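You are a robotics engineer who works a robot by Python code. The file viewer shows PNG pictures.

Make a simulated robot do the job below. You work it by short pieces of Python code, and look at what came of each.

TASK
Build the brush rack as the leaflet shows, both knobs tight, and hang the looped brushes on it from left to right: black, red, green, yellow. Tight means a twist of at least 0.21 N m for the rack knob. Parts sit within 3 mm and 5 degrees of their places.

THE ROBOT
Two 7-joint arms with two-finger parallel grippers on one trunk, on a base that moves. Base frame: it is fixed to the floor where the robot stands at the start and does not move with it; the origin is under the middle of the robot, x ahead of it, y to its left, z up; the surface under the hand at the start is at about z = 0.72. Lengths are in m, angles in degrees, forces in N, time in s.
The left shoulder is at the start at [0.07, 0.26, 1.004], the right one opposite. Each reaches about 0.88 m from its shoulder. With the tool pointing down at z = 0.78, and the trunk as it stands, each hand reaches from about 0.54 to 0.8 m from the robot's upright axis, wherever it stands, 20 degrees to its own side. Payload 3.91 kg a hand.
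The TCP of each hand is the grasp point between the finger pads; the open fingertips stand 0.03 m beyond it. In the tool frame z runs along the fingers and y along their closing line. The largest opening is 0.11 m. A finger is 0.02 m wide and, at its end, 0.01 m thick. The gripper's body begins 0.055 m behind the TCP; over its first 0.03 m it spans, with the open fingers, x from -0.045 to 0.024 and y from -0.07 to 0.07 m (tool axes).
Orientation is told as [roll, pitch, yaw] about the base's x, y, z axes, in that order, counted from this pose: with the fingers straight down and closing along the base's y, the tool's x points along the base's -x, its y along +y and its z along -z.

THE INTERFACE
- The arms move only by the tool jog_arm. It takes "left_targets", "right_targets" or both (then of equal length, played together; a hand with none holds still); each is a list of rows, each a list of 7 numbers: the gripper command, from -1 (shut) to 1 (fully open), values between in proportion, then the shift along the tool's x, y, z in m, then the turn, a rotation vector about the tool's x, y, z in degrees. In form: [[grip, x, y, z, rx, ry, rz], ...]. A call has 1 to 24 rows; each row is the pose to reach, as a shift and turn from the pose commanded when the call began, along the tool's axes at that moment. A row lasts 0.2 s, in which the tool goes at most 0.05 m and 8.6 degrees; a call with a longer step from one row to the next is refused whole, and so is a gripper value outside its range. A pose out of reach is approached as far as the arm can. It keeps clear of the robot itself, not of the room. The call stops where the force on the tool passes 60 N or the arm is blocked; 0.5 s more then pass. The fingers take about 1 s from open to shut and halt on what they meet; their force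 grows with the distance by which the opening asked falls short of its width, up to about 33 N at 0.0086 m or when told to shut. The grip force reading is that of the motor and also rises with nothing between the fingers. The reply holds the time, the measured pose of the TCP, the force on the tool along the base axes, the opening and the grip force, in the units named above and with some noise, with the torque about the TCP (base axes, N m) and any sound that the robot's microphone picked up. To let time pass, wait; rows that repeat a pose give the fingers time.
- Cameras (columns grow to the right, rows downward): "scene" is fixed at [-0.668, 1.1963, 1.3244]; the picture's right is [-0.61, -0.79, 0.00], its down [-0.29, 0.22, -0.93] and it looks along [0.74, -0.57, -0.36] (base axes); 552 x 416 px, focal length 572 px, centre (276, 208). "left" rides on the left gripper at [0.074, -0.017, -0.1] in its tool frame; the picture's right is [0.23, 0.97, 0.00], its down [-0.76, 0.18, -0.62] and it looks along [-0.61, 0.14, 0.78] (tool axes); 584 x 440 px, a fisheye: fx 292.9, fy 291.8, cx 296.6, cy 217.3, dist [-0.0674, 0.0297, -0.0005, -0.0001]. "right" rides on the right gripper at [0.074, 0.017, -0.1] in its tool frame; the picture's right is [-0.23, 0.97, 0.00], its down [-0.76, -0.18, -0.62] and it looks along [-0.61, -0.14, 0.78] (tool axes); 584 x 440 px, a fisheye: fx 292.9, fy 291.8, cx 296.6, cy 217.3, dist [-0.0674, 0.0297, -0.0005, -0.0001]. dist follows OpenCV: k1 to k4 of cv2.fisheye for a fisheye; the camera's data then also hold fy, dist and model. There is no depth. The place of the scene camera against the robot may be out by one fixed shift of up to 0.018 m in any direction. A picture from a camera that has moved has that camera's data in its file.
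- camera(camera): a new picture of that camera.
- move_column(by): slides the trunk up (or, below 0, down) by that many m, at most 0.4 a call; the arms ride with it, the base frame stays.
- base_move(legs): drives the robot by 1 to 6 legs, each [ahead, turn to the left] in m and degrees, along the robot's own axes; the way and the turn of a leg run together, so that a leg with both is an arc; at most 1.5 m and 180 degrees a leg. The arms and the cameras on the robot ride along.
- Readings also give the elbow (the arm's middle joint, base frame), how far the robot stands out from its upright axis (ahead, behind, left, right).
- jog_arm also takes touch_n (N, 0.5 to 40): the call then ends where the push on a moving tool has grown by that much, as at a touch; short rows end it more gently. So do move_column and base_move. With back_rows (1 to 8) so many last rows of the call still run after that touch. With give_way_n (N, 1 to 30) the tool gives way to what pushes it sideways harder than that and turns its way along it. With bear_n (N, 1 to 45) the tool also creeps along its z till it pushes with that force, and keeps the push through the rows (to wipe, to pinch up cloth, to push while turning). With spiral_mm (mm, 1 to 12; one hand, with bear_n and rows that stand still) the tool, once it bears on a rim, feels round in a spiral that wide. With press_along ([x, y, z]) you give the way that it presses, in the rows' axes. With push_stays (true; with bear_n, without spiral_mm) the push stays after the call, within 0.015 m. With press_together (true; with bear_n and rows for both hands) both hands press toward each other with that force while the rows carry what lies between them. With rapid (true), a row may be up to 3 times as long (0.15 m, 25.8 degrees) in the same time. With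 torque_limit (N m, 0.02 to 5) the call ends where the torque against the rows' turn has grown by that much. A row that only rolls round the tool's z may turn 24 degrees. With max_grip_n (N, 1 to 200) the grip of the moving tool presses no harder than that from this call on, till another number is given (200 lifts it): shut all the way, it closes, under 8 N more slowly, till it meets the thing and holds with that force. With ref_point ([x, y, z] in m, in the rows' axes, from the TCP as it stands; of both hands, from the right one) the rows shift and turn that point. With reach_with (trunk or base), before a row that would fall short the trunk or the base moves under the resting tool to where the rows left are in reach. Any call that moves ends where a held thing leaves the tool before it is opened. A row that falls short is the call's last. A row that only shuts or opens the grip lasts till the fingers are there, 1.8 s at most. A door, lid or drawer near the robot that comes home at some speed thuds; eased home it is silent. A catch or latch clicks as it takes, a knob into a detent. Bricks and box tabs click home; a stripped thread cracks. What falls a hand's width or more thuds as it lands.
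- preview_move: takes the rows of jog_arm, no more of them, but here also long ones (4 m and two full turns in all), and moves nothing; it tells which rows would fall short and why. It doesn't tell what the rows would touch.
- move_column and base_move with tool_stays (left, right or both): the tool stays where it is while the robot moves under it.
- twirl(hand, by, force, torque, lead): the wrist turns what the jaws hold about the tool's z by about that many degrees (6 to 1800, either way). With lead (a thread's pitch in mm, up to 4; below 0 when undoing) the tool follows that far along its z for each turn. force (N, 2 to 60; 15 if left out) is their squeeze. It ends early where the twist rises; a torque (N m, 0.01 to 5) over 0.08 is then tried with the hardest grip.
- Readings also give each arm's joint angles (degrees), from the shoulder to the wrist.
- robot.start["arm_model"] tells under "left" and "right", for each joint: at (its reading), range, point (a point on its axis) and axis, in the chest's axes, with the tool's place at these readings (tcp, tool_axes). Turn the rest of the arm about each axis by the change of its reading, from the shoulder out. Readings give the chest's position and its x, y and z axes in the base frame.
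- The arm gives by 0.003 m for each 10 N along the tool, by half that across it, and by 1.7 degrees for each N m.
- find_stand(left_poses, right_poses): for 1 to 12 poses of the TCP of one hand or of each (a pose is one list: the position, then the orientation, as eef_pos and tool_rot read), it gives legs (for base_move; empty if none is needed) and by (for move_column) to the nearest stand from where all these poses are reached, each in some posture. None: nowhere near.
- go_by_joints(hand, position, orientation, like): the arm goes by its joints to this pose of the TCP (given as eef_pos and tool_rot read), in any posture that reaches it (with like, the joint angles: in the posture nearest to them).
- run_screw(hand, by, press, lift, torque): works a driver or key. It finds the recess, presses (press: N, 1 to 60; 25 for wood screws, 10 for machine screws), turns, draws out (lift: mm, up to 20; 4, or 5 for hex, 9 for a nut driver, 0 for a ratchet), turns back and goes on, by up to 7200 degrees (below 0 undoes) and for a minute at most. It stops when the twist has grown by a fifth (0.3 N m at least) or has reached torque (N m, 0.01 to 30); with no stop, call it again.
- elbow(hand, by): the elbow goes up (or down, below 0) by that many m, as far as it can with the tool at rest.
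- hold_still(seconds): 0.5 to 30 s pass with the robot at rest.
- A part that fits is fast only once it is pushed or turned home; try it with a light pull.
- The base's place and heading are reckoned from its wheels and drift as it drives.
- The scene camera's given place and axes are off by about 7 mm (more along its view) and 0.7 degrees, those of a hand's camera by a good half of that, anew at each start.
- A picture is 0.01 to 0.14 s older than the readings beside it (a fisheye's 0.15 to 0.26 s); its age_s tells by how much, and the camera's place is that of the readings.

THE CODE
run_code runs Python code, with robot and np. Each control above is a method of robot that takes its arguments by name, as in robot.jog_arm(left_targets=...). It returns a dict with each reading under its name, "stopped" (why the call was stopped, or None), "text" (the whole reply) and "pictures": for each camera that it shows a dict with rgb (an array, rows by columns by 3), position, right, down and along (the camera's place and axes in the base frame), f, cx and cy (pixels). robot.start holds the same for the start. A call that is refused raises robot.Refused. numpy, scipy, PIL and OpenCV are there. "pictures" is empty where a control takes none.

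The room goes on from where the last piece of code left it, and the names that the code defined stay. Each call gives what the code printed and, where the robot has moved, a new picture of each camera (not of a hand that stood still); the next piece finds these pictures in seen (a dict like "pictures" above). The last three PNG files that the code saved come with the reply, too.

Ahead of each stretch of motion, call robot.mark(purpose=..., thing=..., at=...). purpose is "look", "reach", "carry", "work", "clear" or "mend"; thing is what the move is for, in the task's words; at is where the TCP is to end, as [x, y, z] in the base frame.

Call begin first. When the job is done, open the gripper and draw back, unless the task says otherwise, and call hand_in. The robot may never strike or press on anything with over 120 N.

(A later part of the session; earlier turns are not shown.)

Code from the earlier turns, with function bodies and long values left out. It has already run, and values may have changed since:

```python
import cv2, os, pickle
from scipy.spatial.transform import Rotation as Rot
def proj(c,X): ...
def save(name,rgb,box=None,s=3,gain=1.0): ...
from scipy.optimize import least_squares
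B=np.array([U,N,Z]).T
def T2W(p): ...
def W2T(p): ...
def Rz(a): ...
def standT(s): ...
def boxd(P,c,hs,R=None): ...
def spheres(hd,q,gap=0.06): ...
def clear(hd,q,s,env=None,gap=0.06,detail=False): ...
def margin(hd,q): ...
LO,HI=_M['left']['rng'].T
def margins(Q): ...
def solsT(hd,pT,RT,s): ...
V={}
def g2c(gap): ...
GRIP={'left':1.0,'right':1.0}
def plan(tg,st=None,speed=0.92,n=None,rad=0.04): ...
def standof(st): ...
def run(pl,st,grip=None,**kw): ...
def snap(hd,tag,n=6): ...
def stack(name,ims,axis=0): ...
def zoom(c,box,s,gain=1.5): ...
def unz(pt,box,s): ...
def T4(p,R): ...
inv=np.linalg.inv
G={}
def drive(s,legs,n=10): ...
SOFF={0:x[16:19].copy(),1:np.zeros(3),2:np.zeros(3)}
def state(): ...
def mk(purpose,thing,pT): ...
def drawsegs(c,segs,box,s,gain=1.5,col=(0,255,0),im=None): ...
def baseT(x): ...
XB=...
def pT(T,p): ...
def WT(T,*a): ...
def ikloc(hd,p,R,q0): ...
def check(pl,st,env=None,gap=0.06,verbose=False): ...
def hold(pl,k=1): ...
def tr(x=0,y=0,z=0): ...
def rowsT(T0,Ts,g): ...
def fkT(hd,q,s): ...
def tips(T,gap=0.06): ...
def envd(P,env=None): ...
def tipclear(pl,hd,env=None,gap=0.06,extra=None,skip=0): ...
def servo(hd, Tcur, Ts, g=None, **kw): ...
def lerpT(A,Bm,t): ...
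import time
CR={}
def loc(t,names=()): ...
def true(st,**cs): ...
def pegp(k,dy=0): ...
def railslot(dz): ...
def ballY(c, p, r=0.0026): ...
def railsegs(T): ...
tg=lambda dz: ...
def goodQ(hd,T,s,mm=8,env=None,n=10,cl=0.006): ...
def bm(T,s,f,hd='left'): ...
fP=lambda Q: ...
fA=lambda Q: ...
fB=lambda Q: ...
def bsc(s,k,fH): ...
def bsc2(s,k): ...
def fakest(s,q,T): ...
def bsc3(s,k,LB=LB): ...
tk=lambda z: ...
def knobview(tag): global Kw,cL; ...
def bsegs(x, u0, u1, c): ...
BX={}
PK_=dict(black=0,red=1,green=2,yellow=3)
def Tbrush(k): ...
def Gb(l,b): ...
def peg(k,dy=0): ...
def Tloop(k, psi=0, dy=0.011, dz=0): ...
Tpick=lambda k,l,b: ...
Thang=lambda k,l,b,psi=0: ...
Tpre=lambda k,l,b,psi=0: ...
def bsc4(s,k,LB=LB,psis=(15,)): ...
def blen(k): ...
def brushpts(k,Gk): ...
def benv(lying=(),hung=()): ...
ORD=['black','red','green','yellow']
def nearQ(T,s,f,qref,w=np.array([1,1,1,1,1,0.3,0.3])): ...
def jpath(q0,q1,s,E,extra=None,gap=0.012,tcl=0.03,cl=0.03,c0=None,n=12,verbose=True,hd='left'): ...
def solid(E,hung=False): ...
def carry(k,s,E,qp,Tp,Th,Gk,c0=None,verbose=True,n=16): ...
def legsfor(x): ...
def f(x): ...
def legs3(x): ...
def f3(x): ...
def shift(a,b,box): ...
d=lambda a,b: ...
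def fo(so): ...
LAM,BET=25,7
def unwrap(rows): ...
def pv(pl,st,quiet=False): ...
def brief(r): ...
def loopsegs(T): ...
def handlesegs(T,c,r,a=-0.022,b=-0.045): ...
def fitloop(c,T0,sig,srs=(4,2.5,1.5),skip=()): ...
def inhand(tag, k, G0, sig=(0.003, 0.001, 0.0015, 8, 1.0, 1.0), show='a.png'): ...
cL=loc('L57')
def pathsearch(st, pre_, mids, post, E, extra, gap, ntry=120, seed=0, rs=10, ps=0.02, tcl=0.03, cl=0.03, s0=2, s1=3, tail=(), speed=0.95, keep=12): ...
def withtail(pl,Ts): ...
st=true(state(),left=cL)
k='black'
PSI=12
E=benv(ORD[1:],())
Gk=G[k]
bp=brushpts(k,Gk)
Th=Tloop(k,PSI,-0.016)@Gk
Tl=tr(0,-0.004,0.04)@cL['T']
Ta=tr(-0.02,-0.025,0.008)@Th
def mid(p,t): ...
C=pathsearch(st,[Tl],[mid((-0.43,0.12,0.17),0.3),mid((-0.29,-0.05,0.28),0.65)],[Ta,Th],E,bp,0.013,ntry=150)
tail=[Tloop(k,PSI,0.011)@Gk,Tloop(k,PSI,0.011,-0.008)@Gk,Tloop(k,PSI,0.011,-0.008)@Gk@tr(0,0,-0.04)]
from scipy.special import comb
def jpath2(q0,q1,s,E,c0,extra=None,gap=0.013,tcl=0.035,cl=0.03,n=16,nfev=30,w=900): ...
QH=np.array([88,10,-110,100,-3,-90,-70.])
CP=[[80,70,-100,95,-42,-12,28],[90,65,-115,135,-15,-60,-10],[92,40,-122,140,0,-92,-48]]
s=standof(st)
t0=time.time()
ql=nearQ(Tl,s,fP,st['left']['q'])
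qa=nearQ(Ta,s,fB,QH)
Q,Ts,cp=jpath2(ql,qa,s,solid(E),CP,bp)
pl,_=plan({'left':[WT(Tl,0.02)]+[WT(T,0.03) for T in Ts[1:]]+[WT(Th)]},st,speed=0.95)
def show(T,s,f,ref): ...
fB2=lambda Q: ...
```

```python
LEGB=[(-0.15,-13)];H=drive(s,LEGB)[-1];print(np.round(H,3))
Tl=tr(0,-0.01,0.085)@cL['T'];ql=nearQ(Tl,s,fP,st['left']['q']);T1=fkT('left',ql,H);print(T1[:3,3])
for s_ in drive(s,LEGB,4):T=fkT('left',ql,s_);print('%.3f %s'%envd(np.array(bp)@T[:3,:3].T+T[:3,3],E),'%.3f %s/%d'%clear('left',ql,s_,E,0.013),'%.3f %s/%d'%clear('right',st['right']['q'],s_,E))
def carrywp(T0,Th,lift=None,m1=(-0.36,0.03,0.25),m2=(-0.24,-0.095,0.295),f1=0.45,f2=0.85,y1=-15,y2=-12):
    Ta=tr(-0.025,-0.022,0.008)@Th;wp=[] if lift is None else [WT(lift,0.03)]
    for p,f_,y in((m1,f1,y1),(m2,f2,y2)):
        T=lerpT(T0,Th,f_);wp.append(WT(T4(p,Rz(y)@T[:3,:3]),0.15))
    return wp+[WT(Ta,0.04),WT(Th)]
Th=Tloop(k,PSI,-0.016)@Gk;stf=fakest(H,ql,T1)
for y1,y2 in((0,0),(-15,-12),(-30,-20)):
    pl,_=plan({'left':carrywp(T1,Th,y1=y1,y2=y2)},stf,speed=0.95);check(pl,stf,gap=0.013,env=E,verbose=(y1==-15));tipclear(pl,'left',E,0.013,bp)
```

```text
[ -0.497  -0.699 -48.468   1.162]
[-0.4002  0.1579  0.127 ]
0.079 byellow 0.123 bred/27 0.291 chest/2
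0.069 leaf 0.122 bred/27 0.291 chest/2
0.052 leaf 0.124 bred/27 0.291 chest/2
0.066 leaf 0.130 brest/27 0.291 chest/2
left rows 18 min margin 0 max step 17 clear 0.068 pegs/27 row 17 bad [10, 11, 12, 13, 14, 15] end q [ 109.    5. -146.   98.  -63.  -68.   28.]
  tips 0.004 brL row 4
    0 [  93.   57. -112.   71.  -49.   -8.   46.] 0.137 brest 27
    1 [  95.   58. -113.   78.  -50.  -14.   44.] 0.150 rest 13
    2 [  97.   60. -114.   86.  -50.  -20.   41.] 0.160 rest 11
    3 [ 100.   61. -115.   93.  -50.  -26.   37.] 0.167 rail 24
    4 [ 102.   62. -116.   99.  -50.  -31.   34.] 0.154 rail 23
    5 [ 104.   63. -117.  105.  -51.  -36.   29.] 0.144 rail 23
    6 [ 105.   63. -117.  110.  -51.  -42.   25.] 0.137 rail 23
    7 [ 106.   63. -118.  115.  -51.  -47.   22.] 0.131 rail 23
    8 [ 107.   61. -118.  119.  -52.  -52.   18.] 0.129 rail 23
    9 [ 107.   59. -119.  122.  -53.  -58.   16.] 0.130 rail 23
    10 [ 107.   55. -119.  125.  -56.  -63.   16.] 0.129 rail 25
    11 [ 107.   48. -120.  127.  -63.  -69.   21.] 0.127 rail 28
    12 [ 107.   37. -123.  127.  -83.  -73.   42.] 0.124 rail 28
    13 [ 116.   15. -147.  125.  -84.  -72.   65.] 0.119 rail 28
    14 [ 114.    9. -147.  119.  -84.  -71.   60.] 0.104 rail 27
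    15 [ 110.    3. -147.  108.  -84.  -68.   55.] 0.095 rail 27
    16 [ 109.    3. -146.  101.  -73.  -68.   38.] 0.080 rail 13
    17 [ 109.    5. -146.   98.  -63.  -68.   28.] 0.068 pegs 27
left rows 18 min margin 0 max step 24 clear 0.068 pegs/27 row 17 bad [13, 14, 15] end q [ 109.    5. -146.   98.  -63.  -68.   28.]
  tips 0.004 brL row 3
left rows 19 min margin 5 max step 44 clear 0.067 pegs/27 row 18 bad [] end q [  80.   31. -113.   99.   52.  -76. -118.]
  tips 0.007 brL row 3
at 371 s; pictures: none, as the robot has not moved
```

```python
Ta=tr(-0.02,-0.025,0.01)@Th;QH=np.array([88,25,-108,100,-12,-80,-55.]);qa=nearQ(Ta,H,fB2,QH);print(qa.round(0))
t0=time.time();CP=[[95,70,-112,105,-45,-20,20],[92,50,-112,135,-20,-75,-45]]
Q,Ts,cp=jpath2(ql,qa,H,solid(E),CP,bp,n=22,tcl=0.035,nfev=40);print(time.time()-t0)
pl,_=plan({'left':[WT(T,0.03) for T in Ts[1:]]+[WT(Th)]},stf,speed=0.95);check(pl,stf,gap=0.013,env=E,verbose=True);tipclear(pl,'left',E,0.013,bp)
for p,R_ in list(zip(*pl['left']))[::2]:T=T4(W2T(p),B.T@R_);print(T[:3,3].round(3),T[:3,2].round(2),'tip',pT(T,bp[-1]).round(3))
```

```text
[  95.   31. -117.  109.  -15.  -86.  -50.]
  cost 8.6 arm 0.078 tips 0.019 [[95.0, 90.0, -120.0, 113.0, -33.0, -32.0, 17.0], [90.0, 45.0, -125.0, 143.0, 6.0, -97.0, -28.0]]
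7.988650798797607
    0 [  92.   58. -113.   71.  -48.   -7.   44.] 0.128 brest 27
    1 [  93.   62. -114.   78.  -45.  -12.   40.] 0.128 brest 27
    2 [  93.   66. -115.   85.  -41.  -18.   34.] 0.124 rest 11
    3 [  93.   67. -117.   92.  -38.  -24.   28.] 0.119 rest 11
    4 [  94.   68. -118.   98.  -34.  -30.   23.] 0.117 rest 11
    5 [  93.   68. -119.  103.  -31.  -37.   17.] 0.117 rest 11
    6 [  93.   67. -119.  109.  -27.  -43.   11.] 0.121 rest 11
    7 [  93.   65. -120.  113.  -23.  -50.    4.] 0.130 rest 11
    8 [  93.   62. -121.  117.  -19.  -58.   -3.] 0.144 rail 25
    9 [  93.   59. -121.  121.  -16.  -65.  -10.] 0.130 rail 25
    10 [  94.   54. -123.  123.  -13.  -72.  -16.] 0.128 rail 25
    11 [  94.   49. -122.  124.  -15.  -78.  -19.] 0.134 rail 28
    12 [  91.   45. -116.  123.  -19.  -82.  -25.] 0.134 rail 28
    13 [  90.   41. -113.  121.  -22.  -86.  -31.] 0.129 rail 27
    14 [  91.   37. -112.  117.  -24.  -87.  -35.] 0.119 rail 27
    15 [  93.   32. -113.  112.  -27.  -87.  -39.] 0.104 rail 13
    16 [  96.   28. -119.  105.  -27.  -83.  -37.] 0.081 rail 13
    17 [  98.   26. -123.  102.  -25.  -80.  -35.] 0.067 pegs 27
left rows 18 min margin 20 max step 7 clear 0.067 pegs/27 row 17 bad [] end q [  98.   26. -123.  102.  -25.  -80.  -35.]
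  tips 0.014 pegs row 17
[-0.413  0.155  0.126] [ 0.22  0.39 -0.89] tip [-0.201  0.103  0.101]
[-0.434  0.131  0.124] [ 0.26  0.48 -0.84] tip [-0.238  0.045  0.078]
[-0.415  0.095  0.132] [ 0.34  0.56 -0.76] tip [-0.243 -0.019  0.06 ]
[-0.375  0.05   0.15 ] [ 0.42  0.63 -0.65] tip [-0.23  -0.078  0.048]
[-0.326 -0.004  0.177] [ 0.51  0.67 -0.54] tip [-0.209 -0.129  0.041]
[-0.276 -0.058  0.206] [ 0.57  0.7  -0.42] tip [-0.187 -0.163  0.036]
[-0.225 -0.096  0.233] [ 0.61  0.73 -0.31] tip [-0.164 -0.165  0.034]
[-0.17  -0.108  0.26 ] [ 0.62  0.76 -0.2 ] tip [-0.136 -0.128  0.044]
[-0.119 -0.08   0.278] [ 0.61  0.78 -0.12] tip [-0.106 -0.062  0.06 ]
at 371 s; pictures: none, as the robot has not moved
```

```python
st=true(state(),left=cL)
pl,_=plan({'left':[WT(tr(0,0,0.025)@cL['T'],0.02),WT(Tl)]},st,n=4)
if pv(pl,st):
    mk('carry','black brush',(Tloop(k,PSI,0.011,-0.008)@Gk)[:3,3]);r=run(pl,st)
    if r['stopped'] is None and r['left_finger_gap']>0.011:
        r=robot.base_move(legs=[list(l) for l in LEGB]);STAND_ID=6;SOFF[6]=SOFF[5].copy();brief(r)
        snap('left','L58');snap('right','R58');print(standof(state()));cL=loc('L58');cR=loc('R58',[('f',-0.2,0.2),('F',-0.2,0.2),('r',-0.05,0.05)])
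        G['black']=inhand('L58',k,G['black'],sig=(0.002,0.0005,0.001,5,1,0.5));save('b.png',V['R58']['rgb'],s=2,gain=1.4)
```

```text
preview: every row is in reach
t=372.4 stopped=None
  L T[-0.4955  0.2674  0.1275] gap 0.0130 gf 19.6 F[ 0.5  0.3 -0.7] M[-0.03  0.03 -0.02] q[  93.   55. -114.   68.  -49.   -5.   48.]
  R T[ 0.1077 -0.3676  0.3911] gap 0.0404 gf 0.0 F[-0.2 -0.4 -0.4] M[0.01 0.01 0.02] q[ 132.   58. -112.  116.  -61.   34.   84.] 
  chest z 1.162 []
t=374.3 stopped=None
  L T[-0.3984  0.1555  0.1256] gap 0.0130 gf 20.4 F[-0.8  0.5 -0.3] M[-0.02  0.02  0.01] q[  93.   55. -114.   68.  -49.   -5.   48.]
  R T[ 0.0448 -0.5992  0.3919] gap 0.0404 gf 0.0 F[-0.5 -0.4  0. ] M[-0.02  0.01  0.04] q[ 132.   58. -112.  116.  -61.   34.   84.] 
  chest z 1.162 []
(np.float64(-0.4955117045204652), np.float64(-0.697092185891582), np.float64(-48.26797196572869), np.float64(1.1619))
L58 {'table': 86} tex only [-1.3  -0.68 -0.86 -0.09  0.25  0.12] all [-1.3  -0.68 -0.86 -0.09  0.25  0.12] res tex 0.14 edge -1.00
R58 {'leaf': 72, 'table': 27} tex only [ 1.23  6.55 -0.84 -0.06  0.15  0.17] all [ 0.21  7.62 -0.08 -0.11  0.16  0.09] res tex 0.14 edge 0.14
loop [ 0.1 -0.1  0.1  2.2  0.4  0.1] 18 res 0.20
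  grip point [ 0.5 -0.1 22. ] loop [35.2 -0.3 18. ]
at 374 s; pictures: scene, right, left, a.png, b.png
```

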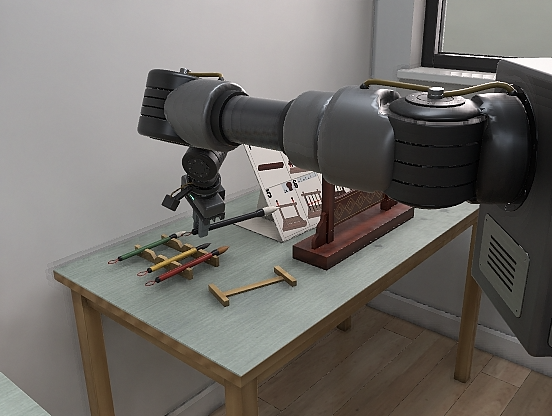

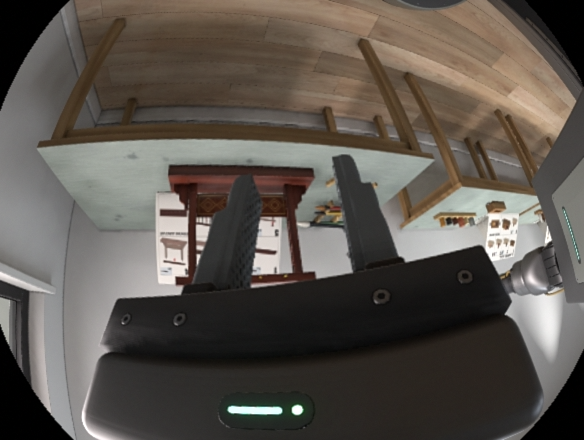

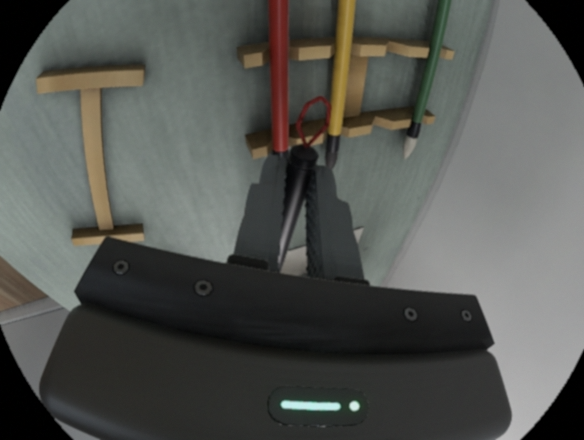

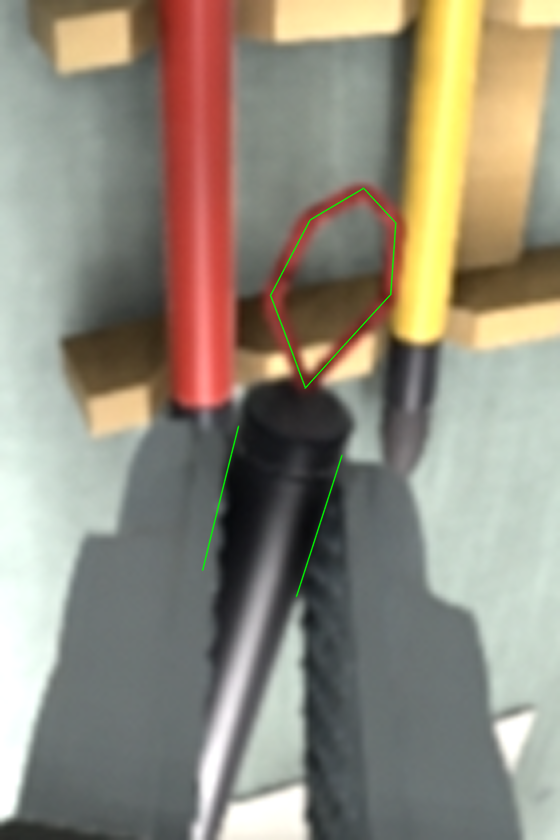

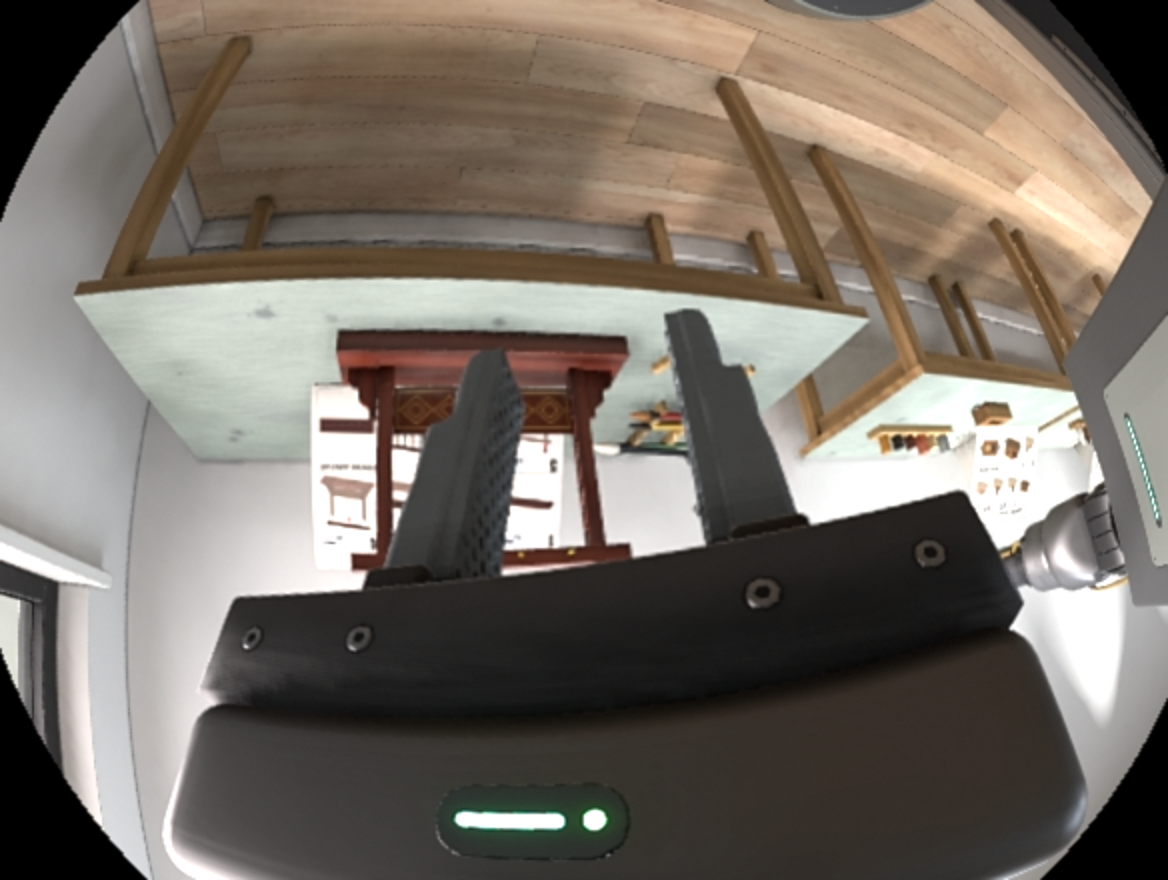

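```python
def carryplan(k,st,E,psi,lift=None,CP=CP,tcl=0.042):
    Gk=G[k];bp=brushpts(k,Gk);s=standof(st);Th=Tloop(k,psi,-0.016)@Gk;Ta=tr(-0.02,-0.025,0.012)@Th;qa=nearQ(Ta,s,fB2,QH)
    ql=st['left']['q'] if lift is None else nearQ(lift,s,fP,st['left']['q'])
    Q,Ts,cp=jpath2(ql,qa,s,solid(E),CP,bp,n=22,tcl=tcl,nfev=40)
    pl,_=plan({'left':([] if lift is None else [WT(lift,0.03)])+[WT(T,0.03) for T in Ts[1:]]+[WT(Th)]},st,speed=0.95);pl=hold(pl);check(pl,st,gap=0.013,env=E);tipclear(pl,'left',E,0.013,bp,skip=0 if lift is None else 2)
    print([round(float(envd(np.array(bp)@(B.T@R_).T+W2T(p),E)[0]),3) for p,R_ in zip(*pl['left'])])
    tail=[Tloop(k,psi,0.011)@Gk,Tloop(k,psi,0.011,-0.008)@Gk,Tloop(k,psi,0.011,-0.008)@Gk@tr(0,0,-0.04)]
    return pl,pv(withtail(pl,tail),st)
st=true(state(),left=cL);PSI=13;pl,ok=carryplan(k,st,E,PSI)
```

```text
cost 14.9 arm 0.068 tips 0.019 [[-27.0, 121.0, 12.0, 136.0, 14.0, -77.0, -83.0], [148.0, 19.0, -171.0, 140.0, -12.0, -96.0, -2.0]]
left rows 23 min margin 7 max step 16 clear 0.063 rail/13 row 22 bad [] end q [ 108.   15. -140.  102.  -41.  -75.   -3.]
  tips 0.014 pegs row 21
[0.071, 0.051, 0.034, 0.042, 0.043, 0.041, 0.04, 0.045, 0.059, 0.052, 0.056, 0.083, 0.087, 0.086, 0.075, 0.078, 0.087, 0.085, 0.073, 0.048, 0.026, 0.014, 0.014]
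preview: every row is in reach
at 374 s; pictures: scene
```

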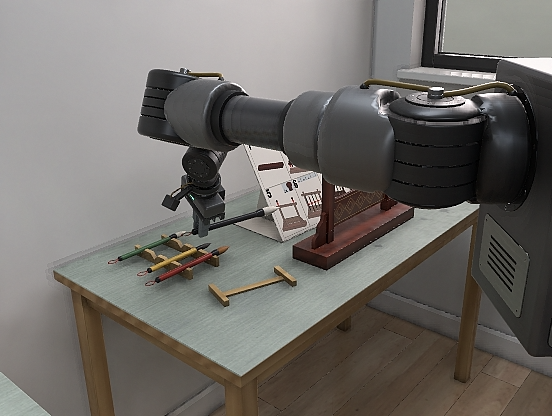

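```python
CP1=[[95.0,90.0,-120.0,113.0,-33.0,-32.0,17.0],[90.0,45.0,-125.0,143.0,6.0,-97.0,-28.0]]
pl,ok=carryplan(k,st,E,PSI,CP=CP1,tcl=0.034)
for p,R_ in list(zip(*pl['left']))[::2]:T=T4(W2T(p),B.T@R_);print(T[:3,3].round(3),T[:3,2].round(2),'tip',pT(T,bp[-1]).round(3))
```

```text
cost 8.6 arm 0.075 tips 0.018 [[96.0, 90.0, -120.0, 113.0, -32.0, -32.0, 17.0], [90.0, 45.0, -125.0, 143.0, 6.0, -97.0, -28.0]]
left rows 19 min margin 13 max step 7 clear 0.063 rail/13 row 17 bad [] end q [ 104.   23. -134.  103.  -21.  -77.  -29.]
  tips 0.014 pegs row 17
[0.079, 0.066, 0.056, 0.048, 0.044, 0.035, 0.038, 0.046, 0.043, 0.04, 0.037, 0.037, 0.035, 0.037, 0.044, 0.052, 0.026, 0.014, 0.014]
preview: every row is in reach
[-0.412  0.154  0.126] [ 0.23  0.4  -0.89] tip [-0.2    0.101  0.102]
[-0.434  0.132  0.124] [ 0.26  0.49 -0.83] tip [-0.238  0.046  0.078]
[-0.415  0.097  0.133] [ 0.34  0.57 -0.75] tip [-0.242 -0.016  0.06 ]
[-0.374  0.052  0.152] [ 0.42  0.64 -0.64] tip [-0.227 -0.074  0.048]
[-0.323 -0.003  0.179] [ 0.51  0.68 -0.52] tip [-0.205 -0.126  0.041]
[-0.272 -0.058  0.207] [ 0.58  0.71 -0.41] tip [-0.183 -0.162  0.036]
[-0.222 -0.097  0.233] [ 0.62  0.72 -0.3 ] tip [-0.162 -0.165  0.033]
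[-0.169 -0.106  0.26 ] [ 0.65  0.74 -0.19] tip [-0.136 -0.126  0.044]
[-0.12  -0.079  0.278] [ 0.65  0.75 -0.11] tip [-0.106 -0.06   0.06 ]
[-0.11  -0.067  0.272] [ 0.65  0.75 -0.11] tip [-0.096 -0.048  0.054]
at 374 s; pictures: scene
```

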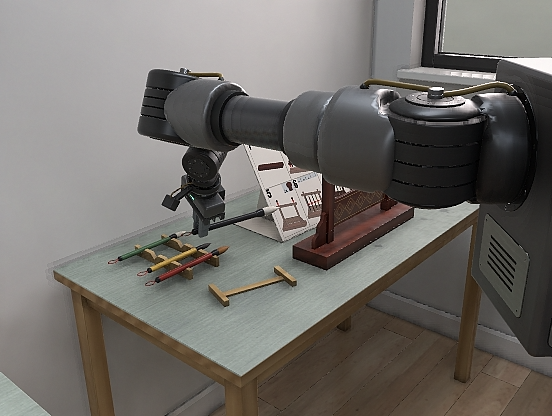

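```python
def hangview(tag,k,psi):
    global cL
    snap('left',tag);cL=loc(tag);G[k]=inhand(tag,k,G[k],sig=(0.002,0.0005,0.001,5,1,0.5),show=None);Tl_=cL['T']@inv(G[k])
    print('loop minus ball',((Tl_[:3,3]-peg(k))*1e3).round(1),'brush axis',Tl_[:3,0].round(3))
    uv=proj(cL,Tl_[:3,3]).astype(int);box=(uv[0]-70,max(0,uv[1]-80),uv[0]+70,max(0,uv[1]-80)+150)
    stack('a.png',[zoom(cL,box,5,1.6),drawsegs(cL,loopsegs(Tl_)+railsegs(railslot(0.0008)),box,5,1.6)],1);return Tl_
if ok:
    mk('carry','black brush',(Tloop(k,PSI,0.011,-0.008)@G[k])[:3,3]);r=run(pl,st);Tl_=hangview('L59',k,PSI)
```

```text
t=378.7 stopped=None
  L T[-0.1095 -0.0679  0.2705] gap 0.0130 gf 20.1 F[ 0.4  0.  -0.5] M[-0.01  0.01  0.  ] q[ 104.   23. -134.  102.  -22.  -77.  -28.]
  R T[ 0.044  -0.6     0.3909] gap 0.0404 gf 0.1 F[-0.2  0.6  0.2] M[-0.03  0.01 -0.01] q[ 133.   58. -112.  116.  -61.   34.   84.] 
  chest z 1.163 []
L59 {'leaf': 67, 'table': 138} tex only [-3.27  0.65 -0.9   0.02  0.03  0.3 ] all [-3.27  0.65 -0.9   0.02  0.03  0.3 ] res tex 0.10 edge -1.00
loop [ 0.   0.   0.3 -1.  -0.1 -0.1] 18 res 0.12
  grip point [ 0.5 -0.  21.8] loop [35.2 -0.2 17.8]
loop minus ball [  3.5 -18.3  -0.4] brush axis [0.003 0.003 1.   ]
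at 379 s; pictures: scene, left, a.png
```

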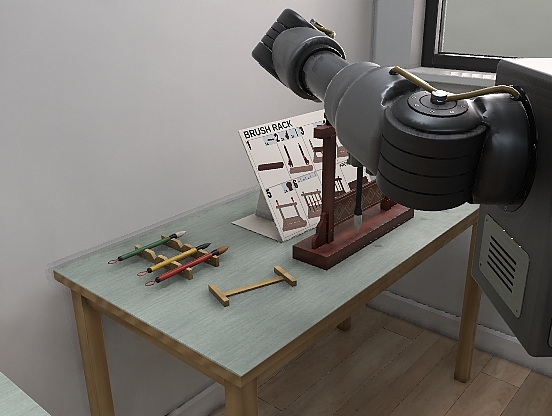

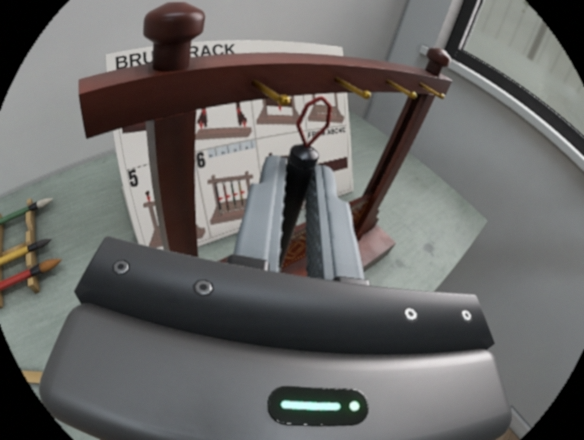

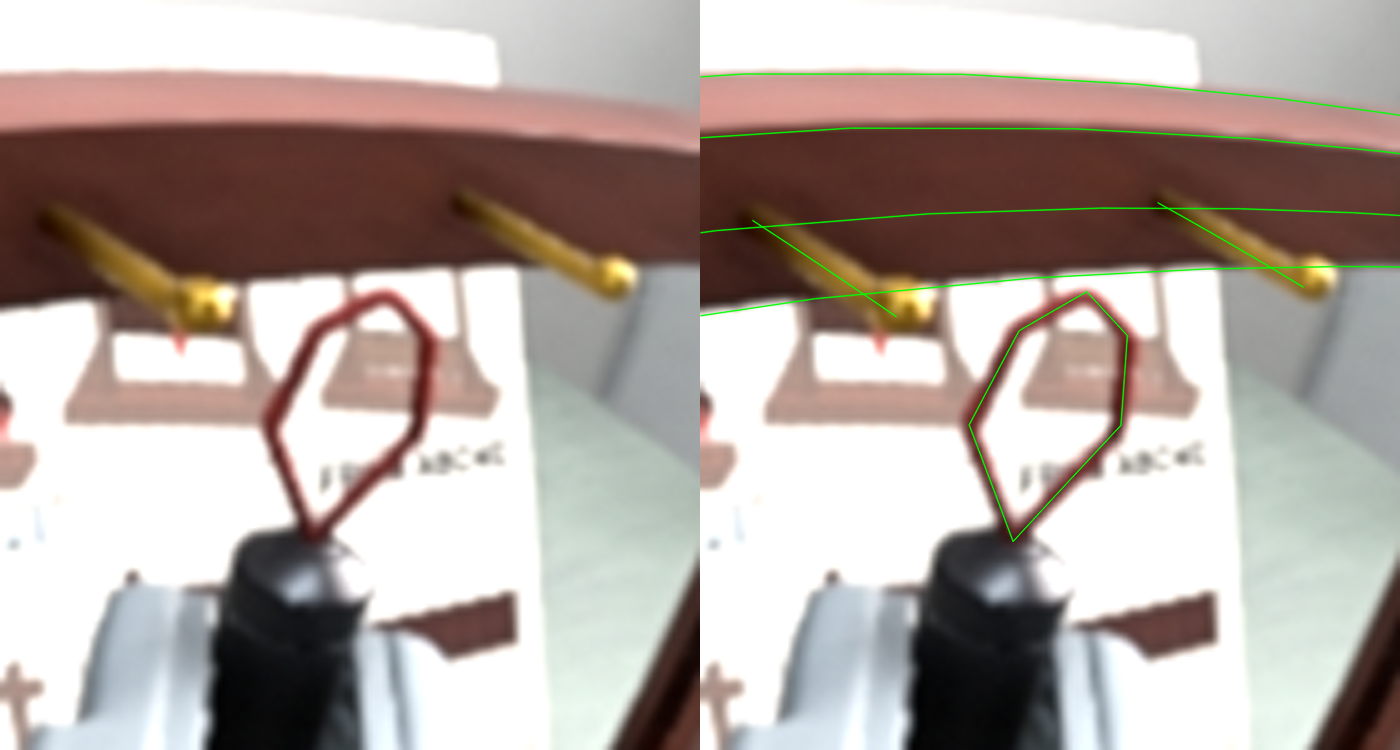

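```python
CR['L59']=cL;CR['L54']=loc('L54',[('f',-0.2,-0.05),('l',-0.05,0.05)]);CR['L49']=loc('L49');CR['L46']=loc('L46',[('b',-0.2,0.2),('l',-0.05,0.05),('f',-0.2,0.1)])
ob={0:[('L59',unz((207,303),(245,40),5) if False else None),('L54',None),('L45',None),('L52',None)],1:[('L59',None),('L54',None),('L52',None),('L46',None)],2:[('L59',None),('L52',None),('L46',None)],3:[('L59',None),('L52',None),('L49',None),('L46',None)]}
ims=[];BALL={}
for j,L_ in ob.items():
    p0=pT(railslot(0.0008),pegp(j))+[0.0005,0,0.0008];o=[];row=[]
    for t,_ in L_:
        c=CR[t];uv,rr,rad=ballY(c,p0,0.0027);o.append((c,uv))
    f=lambda x:np.r_[np.concatenate([proj(c,x)-uv for c,uv in o]),(x-p0)/0.003]
    x=least_squares(f,p0,x_scale=0.001,loss='soft_l1',f_scale=0.7).x;BALL[j]=x;print(j,x.round(4),((x-pT(railslot(0.0008),pegp(j)))*1e3).round(1),f(x)[:-3].round(1))
    for c,uv in o:
        u0=np.round(uv).astype(int);bx=(u0[0]-12,max(0,u0[1]-12),u0[0]+12,max(0,u0[1]-12)+24);im=zoom(c,bx,10,1.5)
        for q_,col in((uv,(255,0,0)),(proj(c,x),(0,0,255))):cv2.drawMarker(im,tuple(((q_-bx[:2]+0.5)*10).astype(int).tolist()),col,0,12,2)
        row.append(im)
    while len(row)<4:row.append(row[0]*0)
    ims.append(np.concatenate(row,1))
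stack('a.png',ims,0)
```

```text
L54 {'leaf': 145, 'table': 62} tex only [-2.02  1.8  -0.98  0.06  0.14  0.06] all [-2.18  1.11 -0.84  0.1   0.1   0.07] res tex 0.07 edge 0.16
L49 {'leaf': 410, 'table': 23} tex only [ 0.52  3.2  -0.1  -0.09  0.13 -0.02] all [ 0.52  3.2  -0.1  -0.09  0.13 -0.02] res tex 0.07 edge -1.00
L46 {'leaf': 31, 'table': 142} tex only [-0.79  0.58 -0.23 -0.07  0.01 -0.07] all [-1.13  0.46 -0.18 -0.04 -0.02 -0.07] res tex 0.10 edge 0.22
0 [-0.0965 -0.034   0.3065] [-0.8  0.4  1.3] [-0.8 -0.5 -0.6 -0.1  0.3 -1.7 -0.3 -1.7]
1 [-0.0342 -0.0343  0.3065] [-0.   0.7  1.3] [-0.4  0.2 -0.8 -0.1  1.4 -2.6  0.2 -0. ]
2 [ 0.0277 -0.0356  0.3064] [0.3 0.  1.2] [-0.9 -2.7 -0.5 -0.8 -0.4  0.5]
3 [ 0.0899 -0.0347  0.3067] [1.  1.4 1.4] [ 4.4  2.4 -0.3  0.6  1.  -0.1 -0.6  2.3]
at 379 s; pictures: a.png
```

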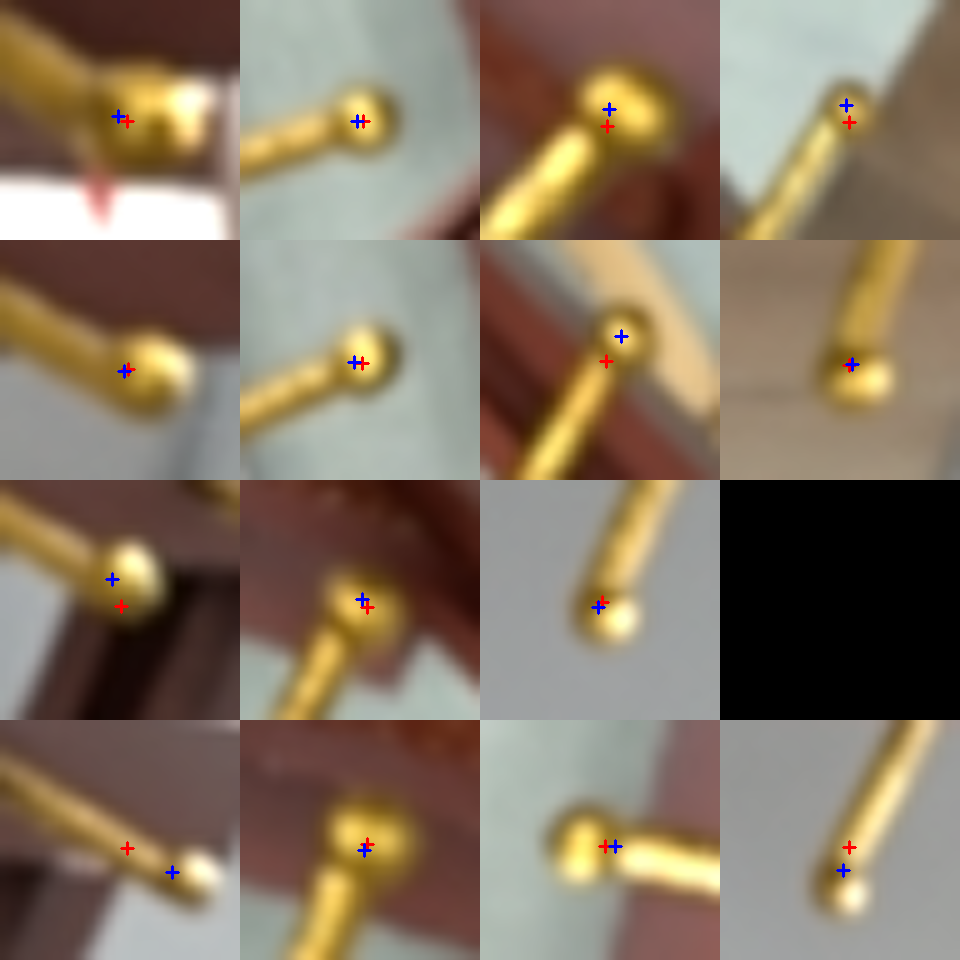

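```python
def ball(k):return pT(railslot(0.0008),pegp(PK_[k]))+[0.0002,-0.0006,0.0013]
def thread(k,Tl_,tag,psi):
    Tc=cL['T'];e=ball(k)+[0,0,-0.0005]-Tl_[:3,3];Nn=baseT(XB)[:3,1];d0=-(e@Nn);lat=e+d0*Nn;print('start dy %.4f lateral'%d0,(lat*1e3).round(1))
    # straighten the brush about the loop on the way
    ax=np.cross(Tl_[:3,0],[0,0,1]);Rf=Rot.from_rotvec(ax).as_matrix();Ts=[]
    for f_,dy in((0.7,d0*0.8),(1,min(d0*0.55,-0.008)),(1,-0.004),(1,0.001),(1,0.006),(1,0.0105),(1,0.012),(1,0.012)):
        Tn=T4(Tl_[:3,3]+lat*f_+Nn*(dy-d0),Rot.from_rotvec(ax*f_).as_matrix()@Tl_[:3,:3]);Ts.append(Tn@G[k])
    t_=robot.preview_move(left_targets=rowsT(Tc,Ts,GRIP['left']))['text'];print(t_)
    if t_.strip()=='every row is in reach':servo('left',Tc,Ts,touch_n=3);T=hangview(tag,k,psi);print('loop minus true ball',((T[:3,3]-ball(k))*1e3).round(1));return T
mk('carry','black brush',(Tloop(k,PSI,0.011,-0.008)@G[k])[:3,3]);Tl_=thread(k,Tl_,'L60',PSI)
```

```text
start dy -0.0177 lateral [-3.4  0.   1.2]
every row is in reach
t=380.5 stopped=None
  L T[-0.1127 -0.0376  0.2693] gap 0.0130 gf 19.6 F[ 0.3 -0.7 -0.1] M[-0.02 -0.01  0.  ] q[ 107.   21. -143.   99.  -16.  -72.  -27.]
  R T[ 0.044  -0.5998  0.3909] gap 0.0404 gf 0.2 F[0.3 0.1 0.4] M[ 0.04 -0.06 -0.02] q[ 133.   58. -112.  116.  -61.   34.   84.] 
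  chest z 1.163 []
L60 {'leaf': 46, 'table': 76} tex only [-3.65  0.59 -2.11 -0.01  0.04  0.2 ] all [-3.65  0.59 -2.11 -0.01  0.04  0.2 ] res tex 0.10 edge -1.00
loop [-0.6 -0.2 -0.3  2.3 -0.4  0.1] 17 res 0.23
  grip point [-0.  -0.1 22.4] loop [34.7 -0.1 18.1]
loop minus ball [ 1.3 11.   0.4] brush axis [-0.001 -0.005  1.   ]
loop minus true ball [ 1.1 11.6 -0.9]
at 381 s; pictures: scene, left, a.png
```

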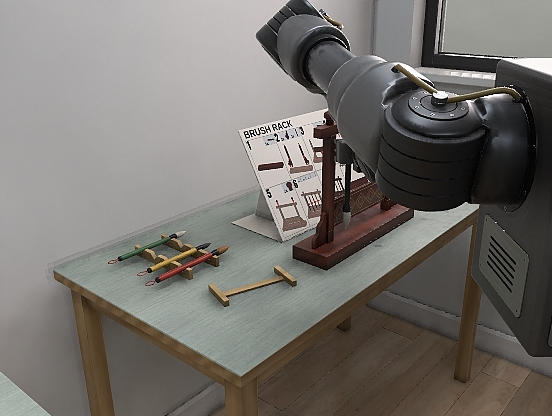

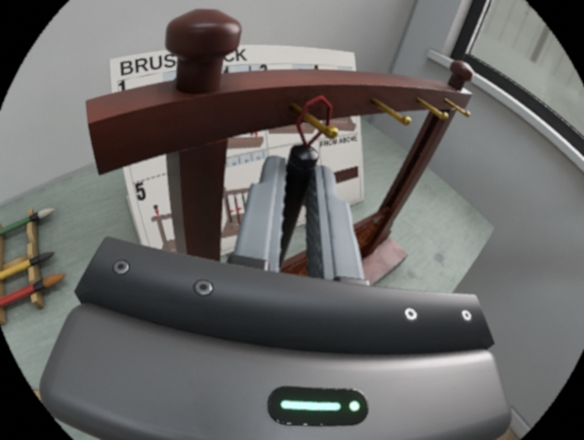

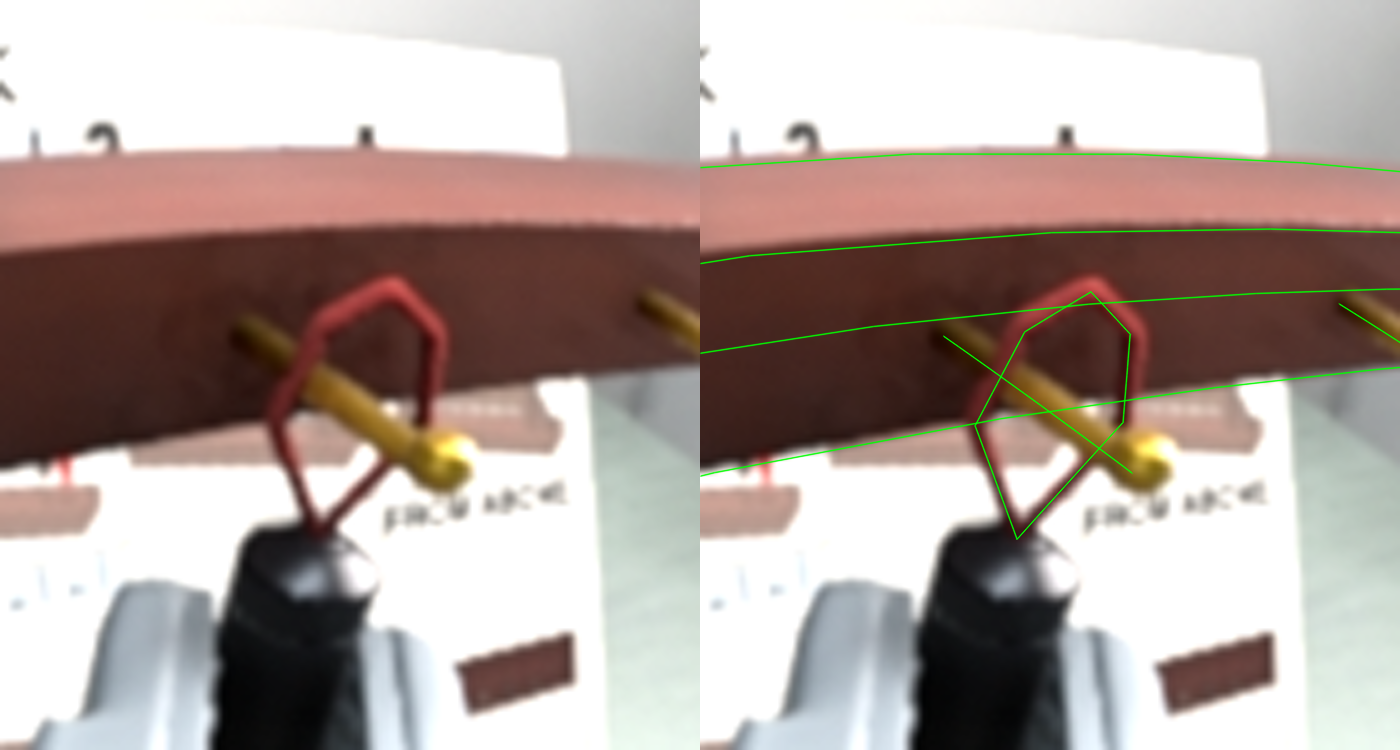

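```python
def letgo(k,Tl_,tag):
    global cL
    Tc=cL['T'];d=np.array([ball(k)[0]-Tl_[0,3],0,ball(k)[2]-0.0007-0.0070-Tl_[2,3]]);print('lower',(d*1e3).round(1))
    Ts=[tr(*(d*f_))@Tc for f_ in(0.5,0.9,1,1,1)];g=GRIP['left'];gs=[g,g,g,g,g2c(0.027)]
    t_=robot.preview_move(left_targets=rowsT(Tc,Ts+[Ts[-1]@tr(0,0,-0.04)],g))['text'];print(t_)
    if t_.strip()!='every row is in reach':return
    mk('carry',k+' brush',Ts[-1][:3,3]);servo('left',Tc,Ts,gs)
    snap('left',tag);cL=loc(tag);uv=proj(cL,ball(k)).astype(int);box=(uv[0]-90,max(0,uv[1]-60),uv[0]+60,max(0,uv[1]-60)+190);stack('a.png',[zoom(cL,box,5,1.6)],1)
letgo(k,Tl_,'L61')
```

```text
lower [-1.1  0.  -6.8]
every row is in reach
t=382.0 stopped=None
  L T[-0.1139 -0.0379  0.2644] gap 0.0269 gf 0.0 F[ 0.2  0.4 -0.3] M[0.01 0.02 0.  ] q[ 107.   20. -144.   99.  -14.  -72.  -27.]
  R T[ 0.0439 -0.5999  0.391 ] gap 0.0404 gf 0.0 F[-0.1 -0.1 -0.2] M[ 0.01 -0.    0.02] q[ 133.   58. -112.  116.  -61.   34.   84.] 
  chest z 1.163 []
L61 {'leaf': 45, 'table': 38} tex only [-2.36  0.8  -2.08  0.24  0.15  0.31] all [-2.36  0.8  -2.08  0.24  0.15  0.31] res tex 0.12 edge -1.00
at 382 s; pictures: scene, left, a.png
```

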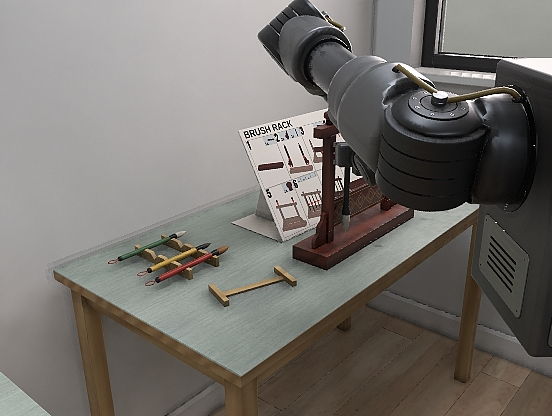

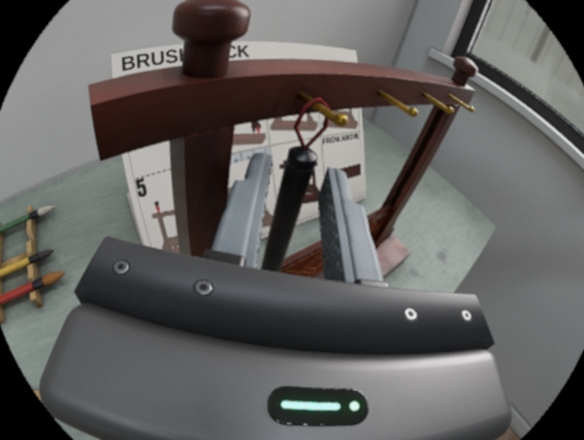

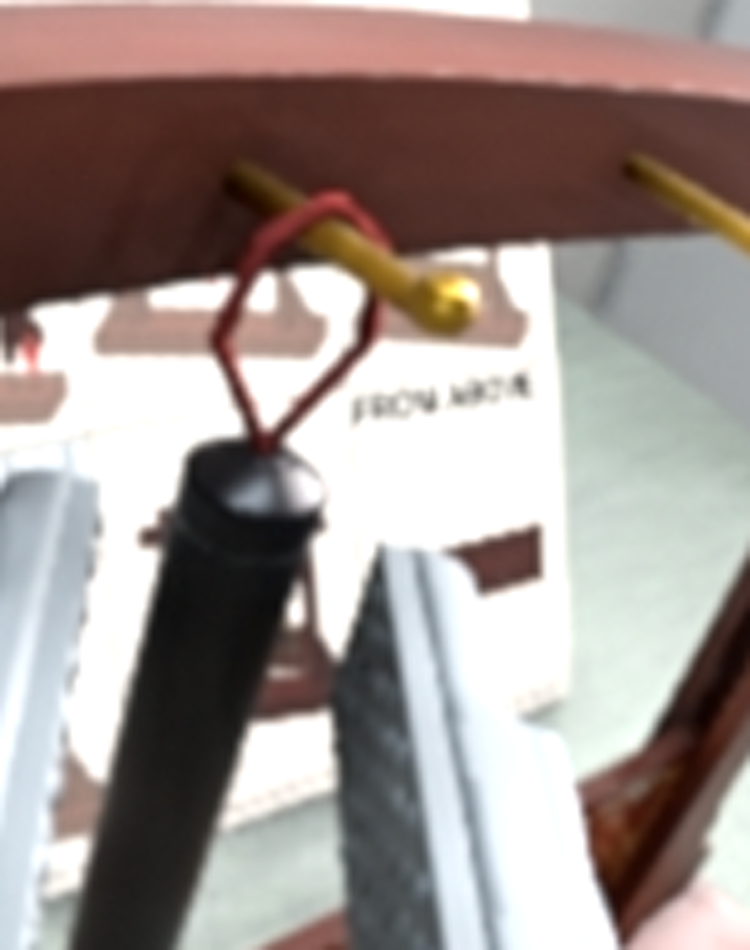

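```python
def backplan(k,st,E,Tc,Hv,tail=(),CP=None,extra_pre=0.04,qref=None):
    s=standof(st);Tr_=Tc@tr(0,0,-extra_pre);qr=nearQ(Tr_,s,fB2,st['left']['q']);Hb=Hv@tr(0,0,-0.03);qb=nearQ(Hb,s,fP,np.array([85,58,-110,65,-45,-8,45.]) if qref is None else qref)
    CP=[qr+(qb-qr)*0.33+[0,10,8,28,0,-20,-10],qr+(qb-qr)*0.66+[0,22,0,25,0,0,0]] if CP is None else CP
    Q,Ts,cp=jpath2(qr,qb,s,solid(E),CP,None,gap=0.027,n=20,tcl=0.035,nfev=30)
    pl,_=plan({'left':[WT(Tr_,0.025)]+[WT(T,0.03) for T in Ts[1:]]+[WT(Hv)]},st,speed=0.95);pl=hold(pl);check(pl,st,gap=0.027,env=E)
    print([round(float(envd(tips(T4(W2T(p),B.T@R_),0.027),E)[0]),3) for p,R_ in zip(*pl['left'])])
    print([W2T(p).round(2).tolist() for p in pl['left'][0][::3]])
    return pl,pv(withtail(pl,tail) if len(tail) else pl,st)
k='red';E=benv(['red','green','yellow'],['black']);st=true(state(),left=cL);Tp=Tpick(k,LAM,BET);Hv=Tp@tr(0,0,-0.034)
pl,ok=backplan(k,st,E,cL['T'],Hv,[Tp,tr(0,0,0.05)@Tp])
```

```text
cost 11.5 arm 0.050 tips 0.000 [[82.0, 70.0, -106.0, 149.0, -8.0, -98.0, -34.0], [113.0, 68.0, -157.0, 109.0, -14.0, -48.0, 43.0]]
left rows 21 min margin 5 max step 8 clear 0.050 rail/13 row 0 bad [] end q [  82.   63. -108.   69.  -45.  -11.   53.]
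[0.009, 0.027, 0.044, 0.061, 0.075, 0.094, 0.118, 0.132, 0.141, 0.129, 0.113, 0.097, 0.084, 0.078, 0.067, 0.057, 0.052, 0.047, 0.033, 0.02, 0.02]
[[-0.12, -0.05, 0.27], [-0.22, -0.07, 0.24], [-0.3, -0.04, 0.22], [-0.37, 0.01, 0.18], [-0.42, 0.08, 0.13], [-0.47, 0.13, 0.11], [-0.5, 0.16, 0.08]]
preview: every row is in reach
at 382 s; pictures: scene
```

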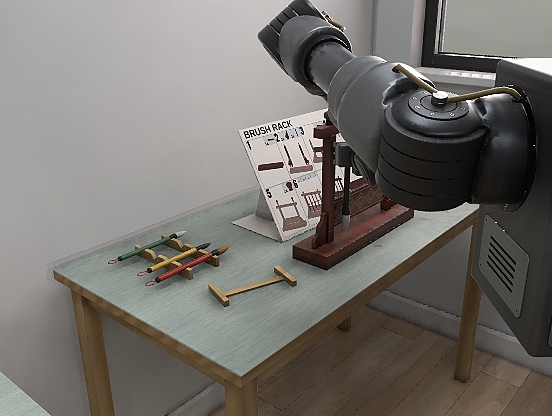

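```python
def hoverlook(k,tag):
    global cL
    snap('left',tag);cL=loc(tag);T=fitloop(cL,Tbrush(k),(0.003,0.003,0.0002,5,0.3,0.4),srs=(6,4,2.5,1.5));print('tool',cL['T'][:3,3])
    uv=proj(cL,T[:3,3]).astype(int);box=(uv[0]-120,max(0,uv[1]-50),uv[0]+120,max(0,uv[1]-50)+200);stack('a.png',[drawsegs(cL,loopsegs(T)+handlesegs(T,cL,BX[k][3]),box,4,1.6)],1);return T
if ok:
    n=len(pl['left'][0]);mk('reach','red brush',Tp[:3,3]);r=run(pl,st,grip={'left':np.interp(np.arange(n),[6,10],[g2c(0.027),g2c(0.021)])});Tl_=hoverlook(k,'L62')
```

```text
t=387.2 stopped=None
  L T[-0.4974  0.1668  0.07  ] gap 0.0209 gf 0.1 F[-0.2  0.3 -0.2] M[-0.03  0.05 -0.03] q[  82.   63. -109.   69.  -43.  -11.   52.]
  R T[ 0.0436 -0.5999  0.3911] gap 0.0404 gf 0.1 F[-0.5 -0.5 -0.7] M[-0.01 -0.04  0.  ] q[ 132.   59. -112.  117.  -61.   33.   84.] 
  chest z 1.170 []
L62 {'table': 29} tex only [ 0.27 -0.75 -0.27  0.03  0.09  0.07] all [ 0.27 -0.75 -0.27  0.03  0.09  0.07] res tex 0.12 edge -1.00
loop [ 0.3  0.3  0.  -1.1  0.  -0.1] 18 res 0.20
tool [-0.4963  0.1678  0.0698]
at 387 s; pictures: scene, left, a.png
```

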